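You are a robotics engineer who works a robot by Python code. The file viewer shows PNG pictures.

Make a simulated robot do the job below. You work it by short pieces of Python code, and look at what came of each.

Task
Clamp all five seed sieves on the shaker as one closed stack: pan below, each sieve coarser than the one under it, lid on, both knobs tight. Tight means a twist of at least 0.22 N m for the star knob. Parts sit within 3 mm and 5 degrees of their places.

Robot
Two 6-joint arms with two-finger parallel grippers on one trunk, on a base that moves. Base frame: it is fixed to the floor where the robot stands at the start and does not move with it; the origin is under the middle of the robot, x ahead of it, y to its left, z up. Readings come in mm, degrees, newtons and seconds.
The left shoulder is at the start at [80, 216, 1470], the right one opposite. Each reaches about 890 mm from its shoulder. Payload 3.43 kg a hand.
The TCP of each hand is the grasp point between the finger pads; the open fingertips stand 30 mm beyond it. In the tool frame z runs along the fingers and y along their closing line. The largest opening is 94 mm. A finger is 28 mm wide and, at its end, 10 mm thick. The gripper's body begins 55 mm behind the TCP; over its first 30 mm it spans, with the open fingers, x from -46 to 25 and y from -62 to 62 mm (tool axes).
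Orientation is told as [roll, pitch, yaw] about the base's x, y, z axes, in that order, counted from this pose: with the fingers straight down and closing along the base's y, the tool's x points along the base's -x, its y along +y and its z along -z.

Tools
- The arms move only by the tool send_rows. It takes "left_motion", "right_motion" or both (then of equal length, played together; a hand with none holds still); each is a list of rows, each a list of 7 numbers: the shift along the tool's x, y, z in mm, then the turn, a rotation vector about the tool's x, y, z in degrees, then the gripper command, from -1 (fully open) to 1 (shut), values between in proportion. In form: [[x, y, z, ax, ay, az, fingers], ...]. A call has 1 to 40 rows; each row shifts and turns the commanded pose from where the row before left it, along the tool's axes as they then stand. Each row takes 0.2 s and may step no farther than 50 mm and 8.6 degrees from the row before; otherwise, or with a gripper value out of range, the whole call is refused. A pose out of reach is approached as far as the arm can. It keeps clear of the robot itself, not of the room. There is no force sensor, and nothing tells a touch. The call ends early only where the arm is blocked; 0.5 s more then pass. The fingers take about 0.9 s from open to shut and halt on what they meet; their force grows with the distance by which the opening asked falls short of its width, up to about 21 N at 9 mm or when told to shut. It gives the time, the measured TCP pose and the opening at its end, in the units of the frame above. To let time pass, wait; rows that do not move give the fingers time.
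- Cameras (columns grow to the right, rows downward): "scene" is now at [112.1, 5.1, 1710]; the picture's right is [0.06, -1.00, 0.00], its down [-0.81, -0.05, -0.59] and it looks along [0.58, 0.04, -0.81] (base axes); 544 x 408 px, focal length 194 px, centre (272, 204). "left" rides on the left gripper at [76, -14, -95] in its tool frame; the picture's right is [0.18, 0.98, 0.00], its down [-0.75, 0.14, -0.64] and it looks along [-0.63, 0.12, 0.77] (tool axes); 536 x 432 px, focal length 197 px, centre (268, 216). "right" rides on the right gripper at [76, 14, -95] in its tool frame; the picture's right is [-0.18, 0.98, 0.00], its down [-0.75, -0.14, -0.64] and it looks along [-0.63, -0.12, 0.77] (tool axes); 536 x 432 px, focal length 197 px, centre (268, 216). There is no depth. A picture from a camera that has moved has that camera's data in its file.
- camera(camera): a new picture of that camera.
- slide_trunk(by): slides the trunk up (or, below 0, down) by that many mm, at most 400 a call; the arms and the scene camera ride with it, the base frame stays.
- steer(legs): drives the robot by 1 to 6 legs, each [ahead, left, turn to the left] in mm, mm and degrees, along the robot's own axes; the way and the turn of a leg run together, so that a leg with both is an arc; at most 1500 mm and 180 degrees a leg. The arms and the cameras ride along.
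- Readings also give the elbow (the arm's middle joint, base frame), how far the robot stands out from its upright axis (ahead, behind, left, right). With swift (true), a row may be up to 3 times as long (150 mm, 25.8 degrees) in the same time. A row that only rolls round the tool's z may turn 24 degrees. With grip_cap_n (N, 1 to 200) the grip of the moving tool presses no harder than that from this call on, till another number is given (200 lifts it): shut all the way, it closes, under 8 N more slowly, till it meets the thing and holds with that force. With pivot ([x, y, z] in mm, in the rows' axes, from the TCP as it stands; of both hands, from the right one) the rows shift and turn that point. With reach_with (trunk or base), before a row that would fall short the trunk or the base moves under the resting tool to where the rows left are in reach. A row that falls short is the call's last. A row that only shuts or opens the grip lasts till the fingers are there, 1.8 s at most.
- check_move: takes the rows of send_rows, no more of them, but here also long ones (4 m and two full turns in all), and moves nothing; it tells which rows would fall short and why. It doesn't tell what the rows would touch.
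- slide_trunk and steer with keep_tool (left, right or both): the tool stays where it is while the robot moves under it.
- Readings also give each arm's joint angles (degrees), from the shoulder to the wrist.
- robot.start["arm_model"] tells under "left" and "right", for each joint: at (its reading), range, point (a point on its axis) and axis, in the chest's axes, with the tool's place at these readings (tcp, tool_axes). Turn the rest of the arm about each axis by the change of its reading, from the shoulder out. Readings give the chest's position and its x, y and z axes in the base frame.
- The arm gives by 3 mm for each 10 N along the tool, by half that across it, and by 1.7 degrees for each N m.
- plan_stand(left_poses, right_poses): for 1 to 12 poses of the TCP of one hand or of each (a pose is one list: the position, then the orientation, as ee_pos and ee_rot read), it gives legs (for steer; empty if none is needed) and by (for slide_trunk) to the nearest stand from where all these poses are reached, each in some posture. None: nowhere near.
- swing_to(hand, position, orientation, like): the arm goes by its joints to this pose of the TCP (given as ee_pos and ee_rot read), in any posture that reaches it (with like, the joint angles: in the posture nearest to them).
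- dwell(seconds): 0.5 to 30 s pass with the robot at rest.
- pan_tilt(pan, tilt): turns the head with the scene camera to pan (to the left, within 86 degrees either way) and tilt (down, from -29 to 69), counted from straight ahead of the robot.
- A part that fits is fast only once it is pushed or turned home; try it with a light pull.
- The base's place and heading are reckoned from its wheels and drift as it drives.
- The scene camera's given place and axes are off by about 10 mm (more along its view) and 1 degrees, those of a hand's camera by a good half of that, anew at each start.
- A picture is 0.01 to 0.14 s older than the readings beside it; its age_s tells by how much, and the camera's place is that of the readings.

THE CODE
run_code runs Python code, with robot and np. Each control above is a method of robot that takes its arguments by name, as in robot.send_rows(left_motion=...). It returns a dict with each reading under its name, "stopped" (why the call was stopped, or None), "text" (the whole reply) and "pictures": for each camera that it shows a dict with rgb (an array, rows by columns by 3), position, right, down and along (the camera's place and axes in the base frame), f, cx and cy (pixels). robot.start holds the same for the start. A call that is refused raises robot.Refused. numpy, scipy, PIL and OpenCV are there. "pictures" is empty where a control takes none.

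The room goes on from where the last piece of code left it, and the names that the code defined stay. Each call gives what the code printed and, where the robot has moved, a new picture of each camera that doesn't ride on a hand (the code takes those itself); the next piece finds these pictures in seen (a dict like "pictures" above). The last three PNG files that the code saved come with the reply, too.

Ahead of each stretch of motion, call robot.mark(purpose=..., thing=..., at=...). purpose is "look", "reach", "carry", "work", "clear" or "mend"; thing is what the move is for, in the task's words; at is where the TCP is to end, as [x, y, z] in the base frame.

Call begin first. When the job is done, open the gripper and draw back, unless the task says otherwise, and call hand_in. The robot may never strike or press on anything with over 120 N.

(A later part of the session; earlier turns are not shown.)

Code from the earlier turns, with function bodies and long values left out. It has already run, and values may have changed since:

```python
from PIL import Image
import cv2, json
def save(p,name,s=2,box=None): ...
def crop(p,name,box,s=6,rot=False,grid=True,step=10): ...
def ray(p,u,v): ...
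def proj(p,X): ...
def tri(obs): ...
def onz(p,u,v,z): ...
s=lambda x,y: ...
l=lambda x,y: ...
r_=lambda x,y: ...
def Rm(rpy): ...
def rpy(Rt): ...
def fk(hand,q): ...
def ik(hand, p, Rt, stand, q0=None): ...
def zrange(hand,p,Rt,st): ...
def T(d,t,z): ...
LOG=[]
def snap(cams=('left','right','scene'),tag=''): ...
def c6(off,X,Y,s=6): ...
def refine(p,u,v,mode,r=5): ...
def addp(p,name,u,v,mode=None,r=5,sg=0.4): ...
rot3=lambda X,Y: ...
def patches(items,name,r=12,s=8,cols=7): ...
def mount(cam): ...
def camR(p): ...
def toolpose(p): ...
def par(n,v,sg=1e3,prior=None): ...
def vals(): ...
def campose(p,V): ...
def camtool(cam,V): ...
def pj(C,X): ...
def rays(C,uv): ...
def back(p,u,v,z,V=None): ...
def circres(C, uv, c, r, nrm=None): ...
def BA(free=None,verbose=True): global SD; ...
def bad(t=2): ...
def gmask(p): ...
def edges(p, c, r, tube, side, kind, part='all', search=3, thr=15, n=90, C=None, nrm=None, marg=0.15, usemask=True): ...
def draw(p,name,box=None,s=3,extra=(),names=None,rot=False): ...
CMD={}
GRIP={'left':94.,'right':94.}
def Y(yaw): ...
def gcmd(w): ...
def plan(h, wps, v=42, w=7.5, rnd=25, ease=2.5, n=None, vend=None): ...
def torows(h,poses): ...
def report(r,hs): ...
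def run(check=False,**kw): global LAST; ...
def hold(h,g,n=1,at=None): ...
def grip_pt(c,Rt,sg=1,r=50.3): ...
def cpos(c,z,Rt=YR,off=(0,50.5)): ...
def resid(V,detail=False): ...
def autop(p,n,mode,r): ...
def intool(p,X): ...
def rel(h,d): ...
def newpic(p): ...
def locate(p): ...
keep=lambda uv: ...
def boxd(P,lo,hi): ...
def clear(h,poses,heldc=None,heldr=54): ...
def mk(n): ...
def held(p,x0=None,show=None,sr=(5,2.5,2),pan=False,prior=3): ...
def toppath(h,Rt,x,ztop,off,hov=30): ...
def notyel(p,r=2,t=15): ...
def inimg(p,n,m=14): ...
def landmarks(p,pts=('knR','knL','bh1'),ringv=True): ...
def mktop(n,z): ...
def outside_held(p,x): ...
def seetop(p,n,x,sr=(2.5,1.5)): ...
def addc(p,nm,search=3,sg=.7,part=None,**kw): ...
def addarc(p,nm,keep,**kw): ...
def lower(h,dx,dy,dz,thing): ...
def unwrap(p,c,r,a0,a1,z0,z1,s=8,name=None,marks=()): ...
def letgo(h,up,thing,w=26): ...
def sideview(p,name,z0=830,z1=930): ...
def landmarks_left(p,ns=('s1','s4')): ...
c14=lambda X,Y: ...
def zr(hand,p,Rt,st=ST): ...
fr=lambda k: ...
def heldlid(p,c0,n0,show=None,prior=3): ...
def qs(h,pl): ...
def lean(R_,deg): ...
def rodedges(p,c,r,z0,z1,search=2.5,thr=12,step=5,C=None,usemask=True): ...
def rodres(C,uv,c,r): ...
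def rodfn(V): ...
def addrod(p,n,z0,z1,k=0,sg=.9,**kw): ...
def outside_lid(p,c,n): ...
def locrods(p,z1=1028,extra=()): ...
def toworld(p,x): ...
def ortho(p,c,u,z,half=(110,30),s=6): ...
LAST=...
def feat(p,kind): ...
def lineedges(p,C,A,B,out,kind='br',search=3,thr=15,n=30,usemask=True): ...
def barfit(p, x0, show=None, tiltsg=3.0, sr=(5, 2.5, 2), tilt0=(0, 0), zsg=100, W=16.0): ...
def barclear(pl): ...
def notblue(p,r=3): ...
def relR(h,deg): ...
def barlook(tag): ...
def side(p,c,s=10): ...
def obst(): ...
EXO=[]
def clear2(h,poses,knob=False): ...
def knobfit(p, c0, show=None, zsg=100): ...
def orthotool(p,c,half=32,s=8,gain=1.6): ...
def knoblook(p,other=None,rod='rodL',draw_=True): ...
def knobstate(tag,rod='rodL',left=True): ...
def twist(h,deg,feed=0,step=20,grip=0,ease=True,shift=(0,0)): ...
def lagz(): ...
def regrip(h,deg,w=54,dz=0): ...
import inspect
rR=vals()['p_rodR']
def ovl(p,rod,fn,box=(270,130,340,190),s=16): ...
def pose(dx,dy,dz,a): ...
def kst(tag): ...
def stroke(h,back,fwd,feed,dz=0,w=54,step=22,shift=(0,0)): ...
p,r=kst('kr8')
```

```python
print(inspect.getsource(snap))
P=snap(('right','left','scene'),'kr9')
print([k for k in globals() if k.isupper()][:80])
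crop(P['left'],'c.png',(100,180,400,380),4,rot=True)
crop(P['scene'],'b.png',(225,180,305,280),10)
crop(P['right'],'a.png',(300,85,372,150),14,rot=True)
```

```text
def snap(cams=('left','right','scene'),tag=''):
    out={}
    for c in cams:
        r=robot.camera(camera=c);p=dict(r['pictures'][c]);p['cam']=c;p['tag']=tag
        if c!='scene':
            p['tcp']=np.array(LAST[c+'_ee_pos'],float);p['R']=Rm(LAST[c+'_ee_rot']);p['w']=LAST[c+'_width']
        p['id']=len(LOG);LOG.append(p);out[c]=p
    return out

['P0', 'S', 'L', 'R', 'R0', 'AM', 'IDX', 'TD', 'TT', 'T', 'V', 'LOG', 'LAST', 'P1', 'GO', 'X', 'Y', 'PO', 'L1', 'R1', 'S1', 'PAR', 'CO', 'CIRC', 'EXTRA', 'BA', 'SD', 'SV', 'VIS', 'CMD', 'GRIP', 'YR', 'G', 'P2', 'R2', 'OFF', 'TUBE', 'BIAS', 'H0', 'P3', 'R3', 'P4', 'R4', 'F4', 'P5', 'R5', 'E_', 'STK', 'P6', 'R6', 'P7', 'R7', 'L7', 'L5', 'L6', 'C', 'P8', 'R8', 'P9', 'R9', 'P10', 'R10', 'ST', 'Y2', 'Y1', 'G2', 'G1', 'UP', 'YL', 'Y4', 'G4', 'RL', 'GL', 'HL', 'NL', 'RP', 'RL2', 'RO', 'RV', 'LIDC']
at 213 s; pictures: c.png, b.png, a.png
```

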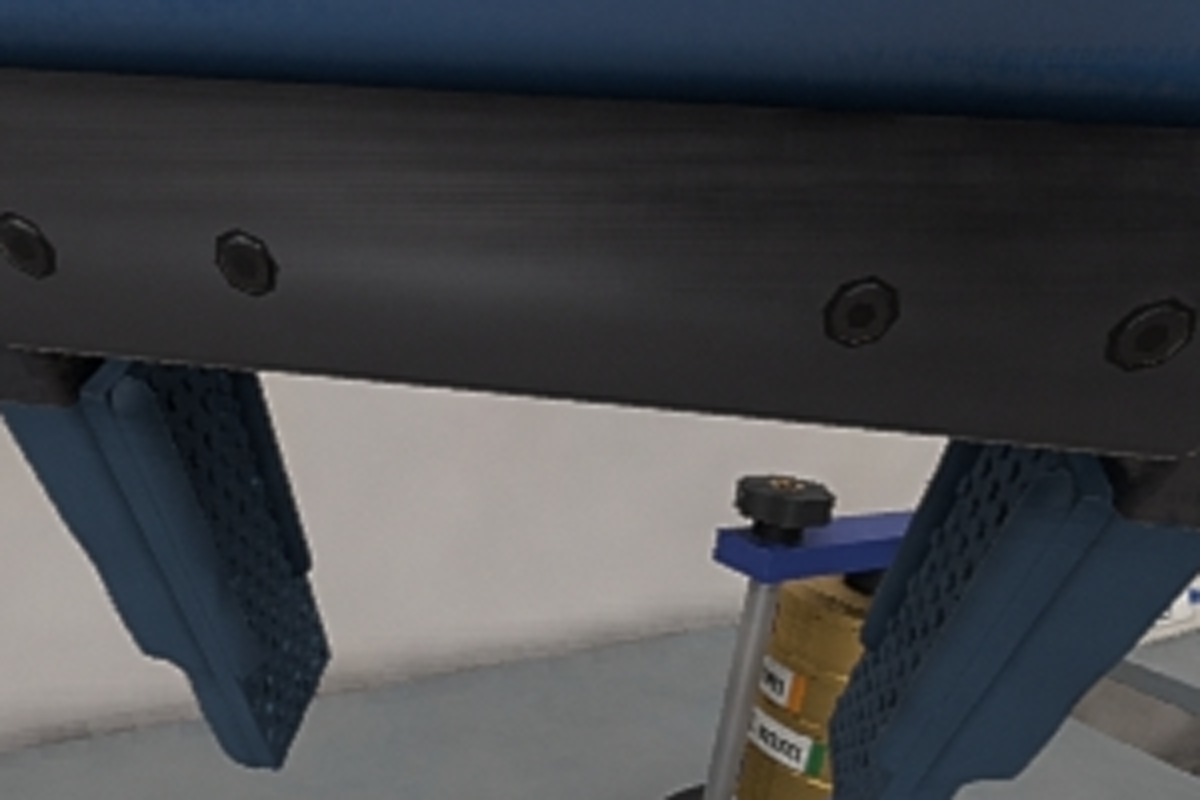

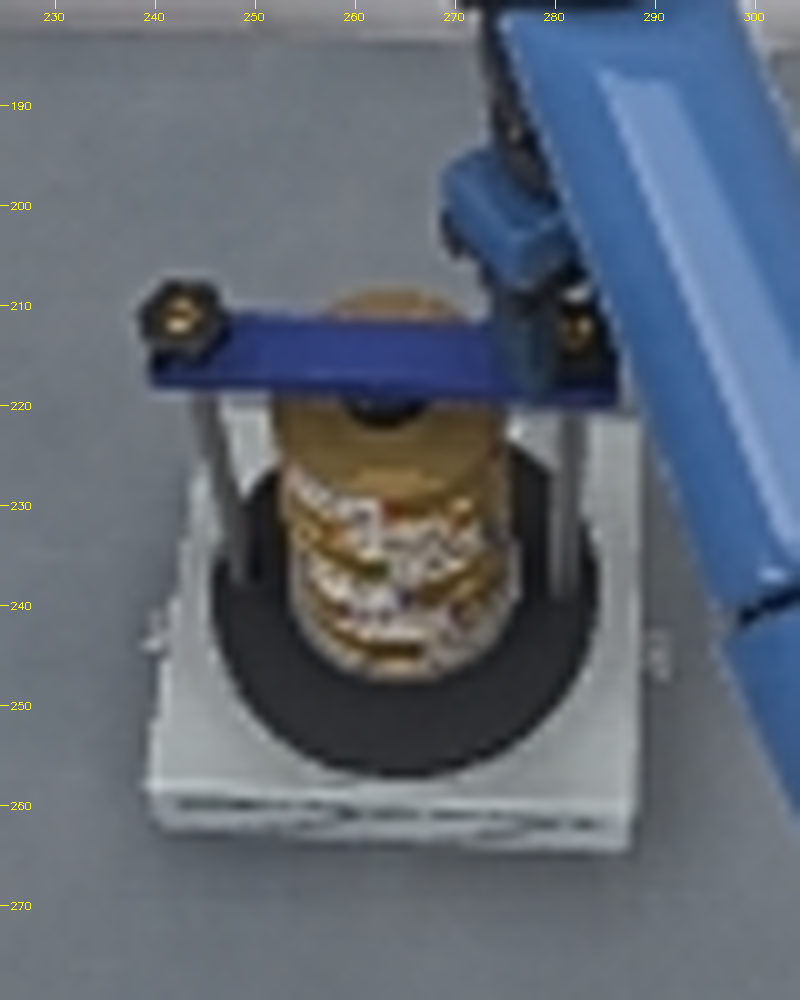

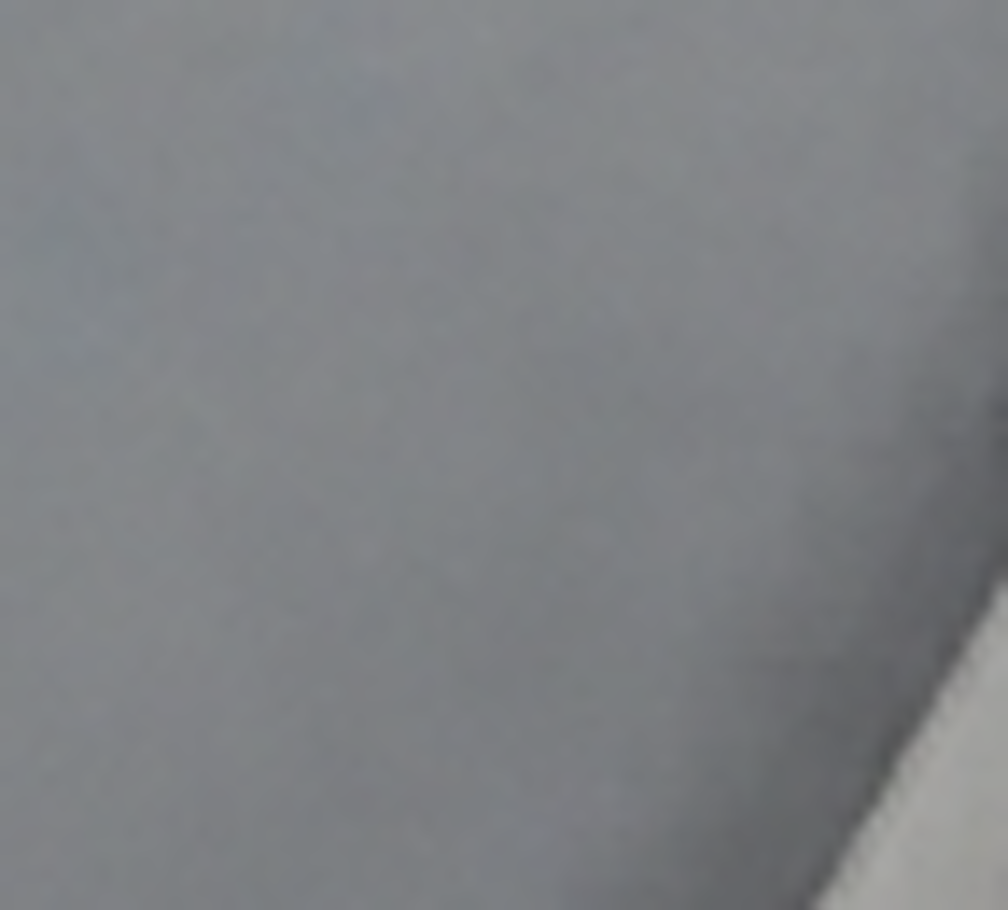

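```python
def bushzoom(tag,s=16,h=13):
    p=[q for q in LOG if q['tag']==tag and q['cam']=='right'][-1]
    import io,contextlib
    with contextlib.redirect_stdout(io.StringIO()): x=knobfit(p,[0,0,14.5],zsg=.01)
    u=pj(camtool('right',vals()),x)[0]
    A,B=np.meshgrid(np.arange(-h,h,1/s),np.arange(-h,h,1/s))
    im=cv2.remap(np.clip(p['rgb']*2.,0,255).astype(np.uint8),(u[0]-A).astype(np.float32),(u[1]-B).astype(np.float32),cv2.INTER_CUBIC)
    cv2.putText(im,tag,(5,25),0,.8,(0,255,0),2);return im
Image.fromarray(np.vstack([np.hstack([bushzoom(t) for t in r_]) for r_ in (('k4','k6','k7'),('kr7','kr8','kr9'))])).save('a.png')
# wrist angle against the command, from the readings
print(LAST['right_joint angles'],LAST['right_ee_rot'])
r=robot.camera(camera='right');print(r['text'])
```

```text
[-23.8, 32.8, 0.0, 76.4, 0.2, -109.3, 163.8] [-0.2, 0.0, -117.2]
taken
at 213 s; pictures: a.png
```

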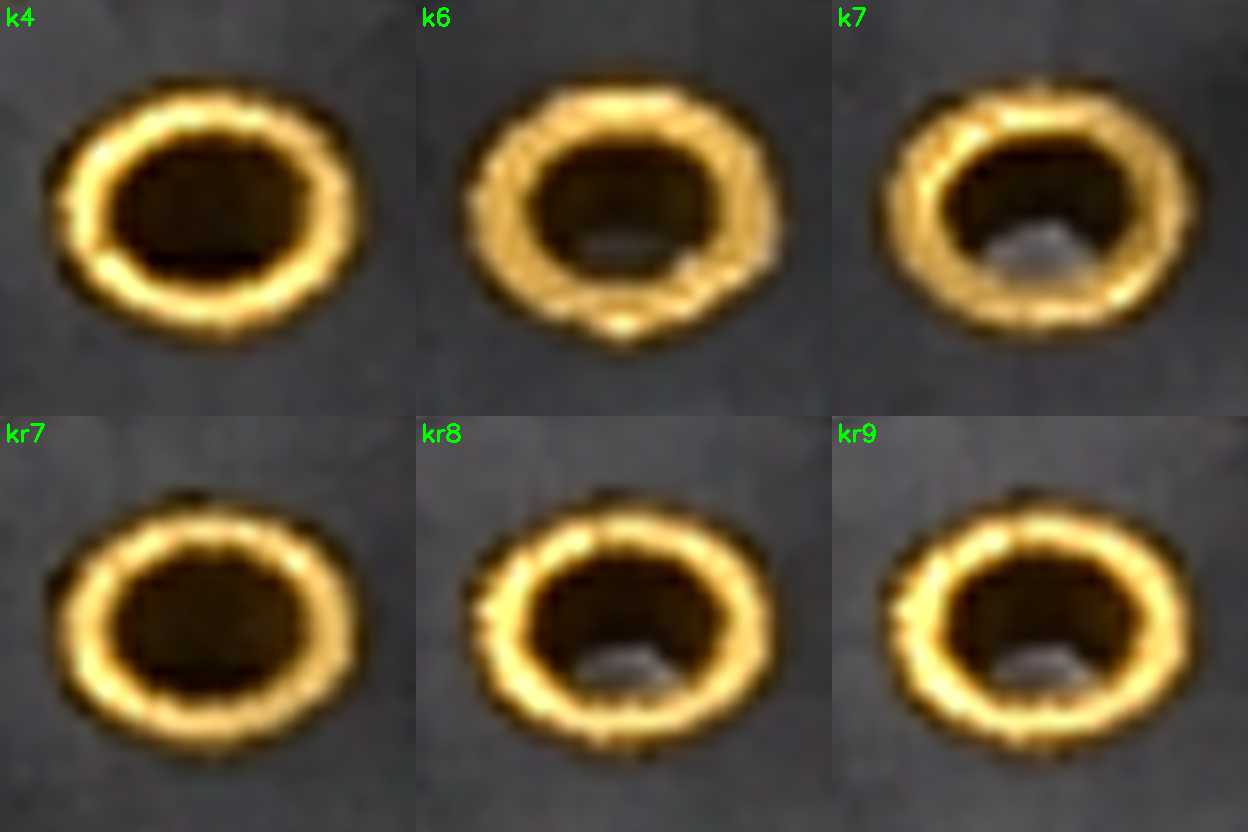

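```python
a=np.linspace(0,2*np.pi,24,endpoint=False);e=np.c_[np.cos(a),np.sin(a),0*a]
EXO.append(np.vstack([np.r_[rR[:2],z]+r*e for z,r in((1056,20),(1062,20),(1068,18),(1068,8))]))
p_,R_=CMD['right'];g0=GRIP['right'];GRIP['right']=58
END=T(610,-190,1095)
pl=plan('right',[(p_+[0,0,31],lean(R_,3),66),(T(715,-100,1122),lean(Y(-104),12),85),(END,lean(Y(-70),16),94)],v=36,w=7.5,rnd=14,ease=3)
clear2('right',pl);qs('right',pl);GRIP['right']=g0
pl=[(p_,R_,58)]+pl;run(right=pl,check=True)
```

```text
clearance {'body': (72, 0), 'upper': (102, 0), 'fing': (7, 0), 'cam': (95, 0)}
[ 778.  -61. 1089.] [ -24.   33.    0.   78.   -0. -110.  164.] 0.0
[ 778.  -61. 1105.] [ -24.   32.    0.   81.   -1. -111.  164.] 0.0
[ 760.  -72. 1116.] [ -24.   28.    0.   90.   -3. -113.  160.] 0.0
[ 733.  -89. 1120.] [ -25.   22.    0.  101.   -4. -114.  153.] 0.0
[ 708. -106. 1120.] [ -24.   16.    0.  109.   -6. -114.  146.] 0.0
[ 686. -125. 1115.] [ -23.   12.    0.  115.   -6. -114.  138.] 0.0
[ 664. -144. 1109.] [ -22.    7.    0.  120.   -6. -114.  130.] 0.0
[ 643. -162. 1103.] [ -21.    2.    0.  124.   -6. -113.  121.] 0.0
[ 624. -178. 1099.] [ -19.   -2.    0.  128.   -5. -111.  114.] 0.0
[ 614. -187. 1096.] [ -18.   -5.    0.  130.   -5. -110.  110.] 0.0
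[ 610. -190. 1095.] [ -18.   -6.    0.  131.   -5. -110.  108.] 0.0
12 every row is in reach
at 213 s; pictures: scene
```

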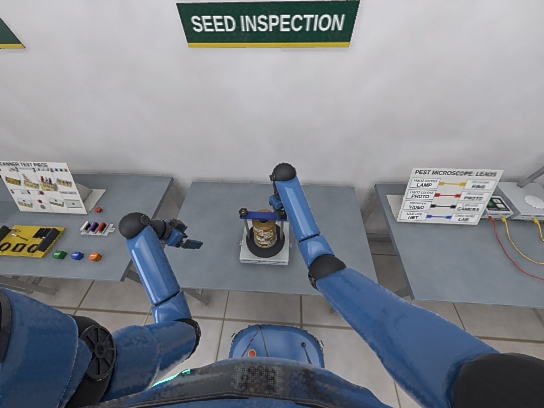

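```python
GRIP['right']=58
pl=plan('right',[(p_+[0,0,35],lean(R_,4),66),(T(715,-100,1122),lean(Y(-104),13),85),(END,lean(Y(-70),16),94)],v=36,w=7.5,rnd=14,ease=3)
clear2('right',pl);GRIP['right']=g0
pl=[(p_,R_,58)]+pl;run(right=pl,check=True)
robot.mark(purpose='clear',thing='right star knob',at=[float(v) for v in END])
run(right=pl)
P=snap(('right','left','scene'),'end')
crop(P['scene'],'a.png',(225,185,305,275),12)
crop(P['left'],'b.png',(120,240,330,420),5,rot=True)
crop(P['right'],'c.png',(0,0,536,432),2,rot=True)
```

```text
clearance {'body': (72, 0), 'upper': (102, 0), 'fing': (7, 0), 'cam': (95, 0)}
12 every row is in reach
t 216.6 stopped None chest [212.3, 24.8, 1503.8]
right cmd [ 635.7   63.5 1095. ] [ 16.    0.8 -69.9] dpos [0.6 1.9 1.3] drot [0.23, 0.17, -0.01] w 93.1 q [-17.8, -5.3, 0.0, 130.8, -4.8, -110.0, 108.4]
at 217 s; pictures: scene, a.png, b.png, c.png
```

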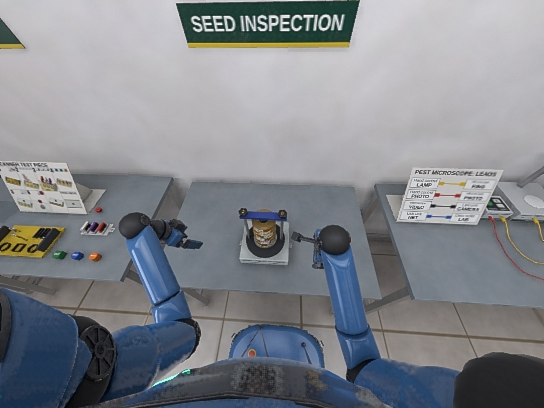

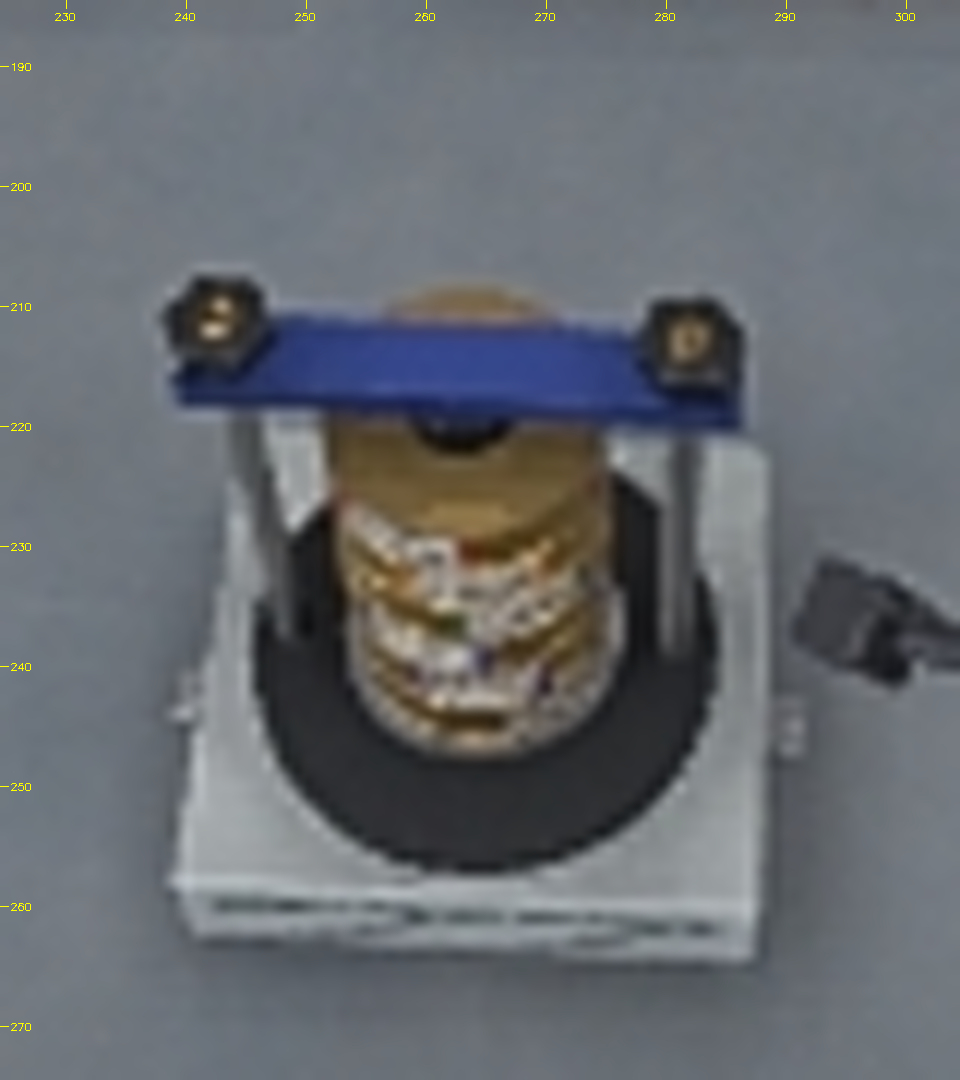

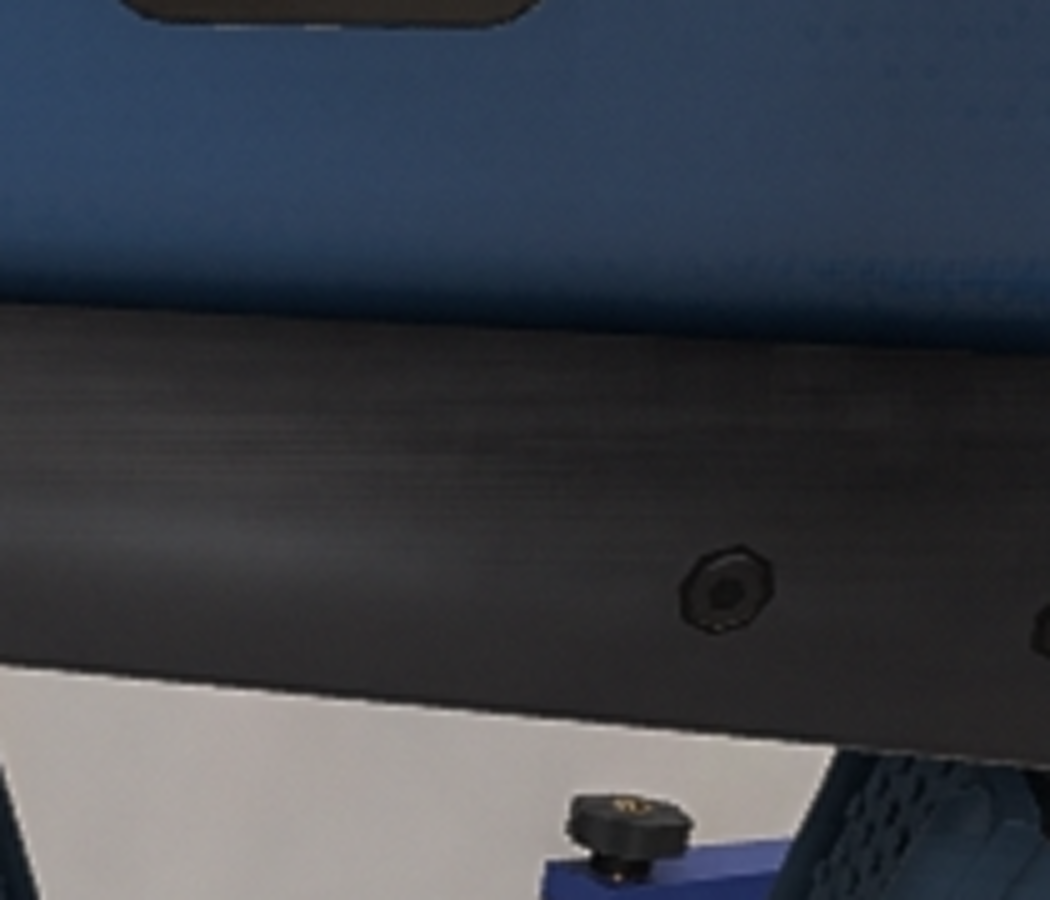

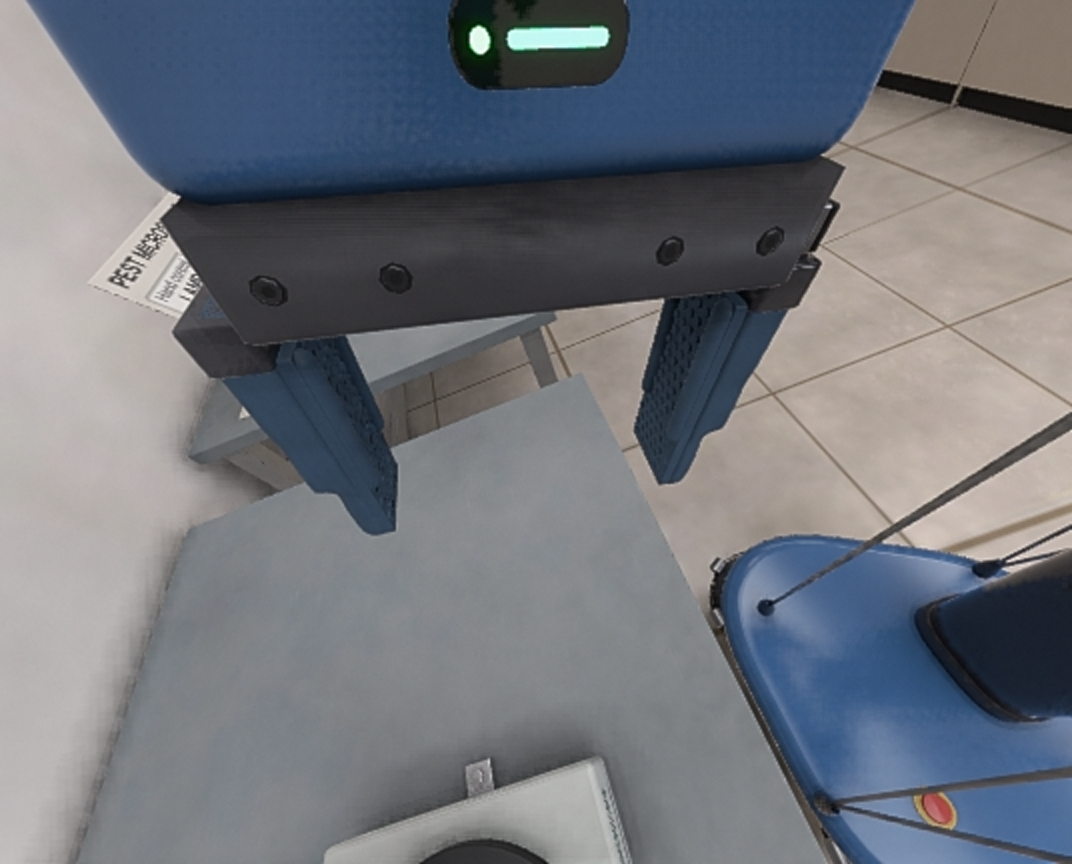

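```python
def lz(tag,s=10):
    p=[q for q in LOG if q['tag']==tag and q['cam']=='left'][-1]
    im=np.clip(p['rgb'][240:290,180:240][::-1,::-1]*1.6,0,255).astype(np.uint8);im=cv2.resize(im,None,fx=8,fy=8,interpolation=cv2.INTER_CUBIC);cv2.putText(im,tag,(5,25),0,.8,(0,160,0),2);return im
def lz(tag):
    p=[q for q in LOG if q['tag']==tag and q['cam']=='left'][-1]
    im=np.clip(p['rgb'][228:268,186:226][::-1,::-1]*1.6,0,255).astype(np.uint8);im=cv2.resize(im,None,fx=11,fy=11,interpolation=cv2.INTER_CUBIC);cv2.putText(im,tag,(5,25),0,.8,(0,160,0),2);return im
Image.fromarray(np.hstack([lz(t) for t in ('kr0','kr9','end')])).save('a.png')
p=[q for q in LOG if q['tag']=='kr3' and q['cam']=='right'][-1]
crop(p,'b.png',(130,70,290,220),7,rot=True)
```

```text
at 217 s; pictures: a.png, b.png
```

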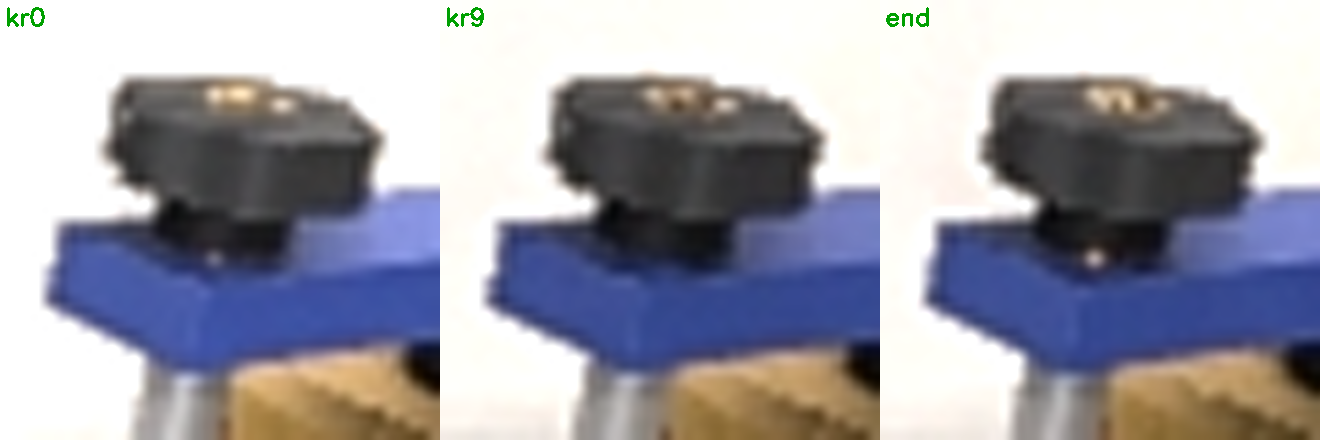

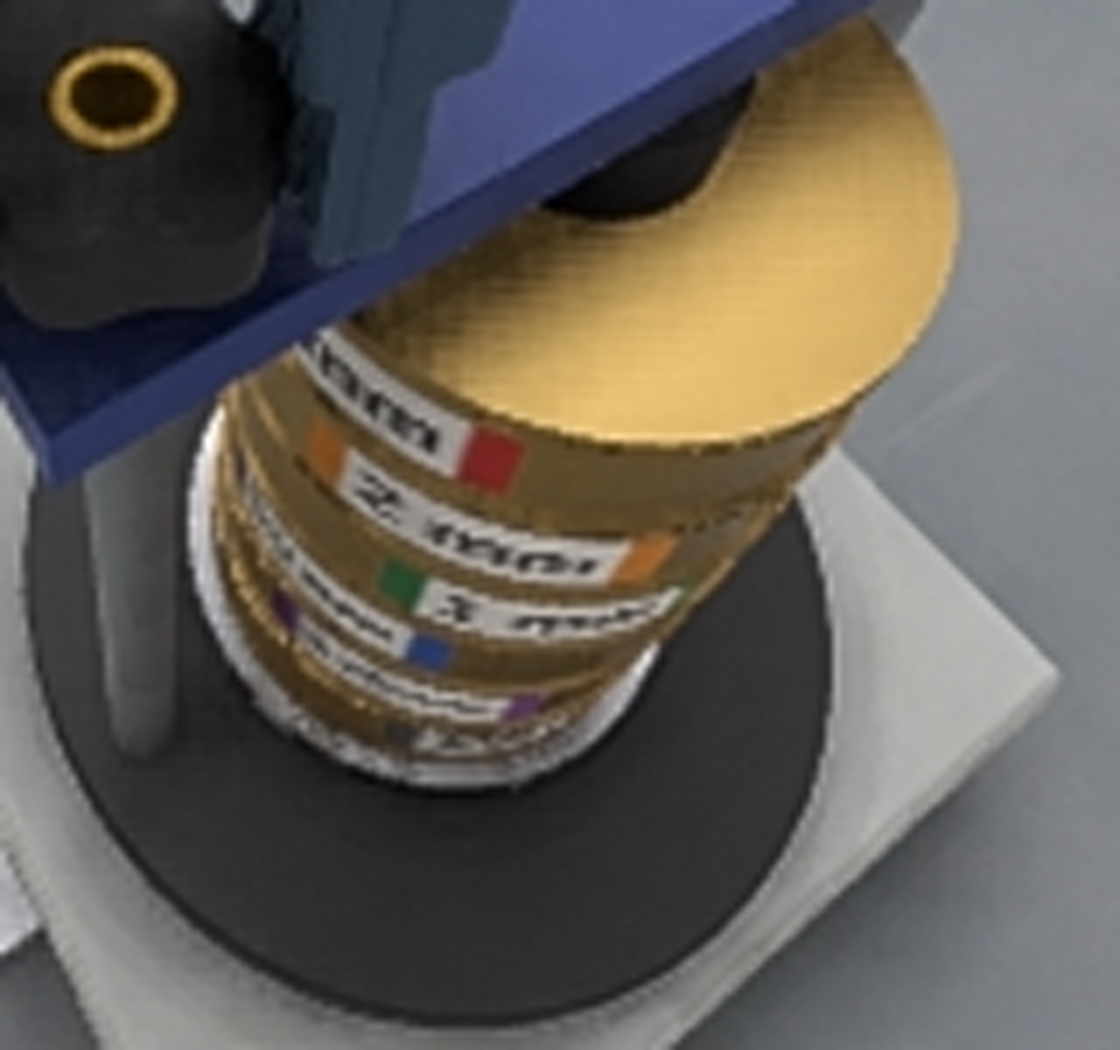

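Request:
hand_in()

```text
Handed in.
```

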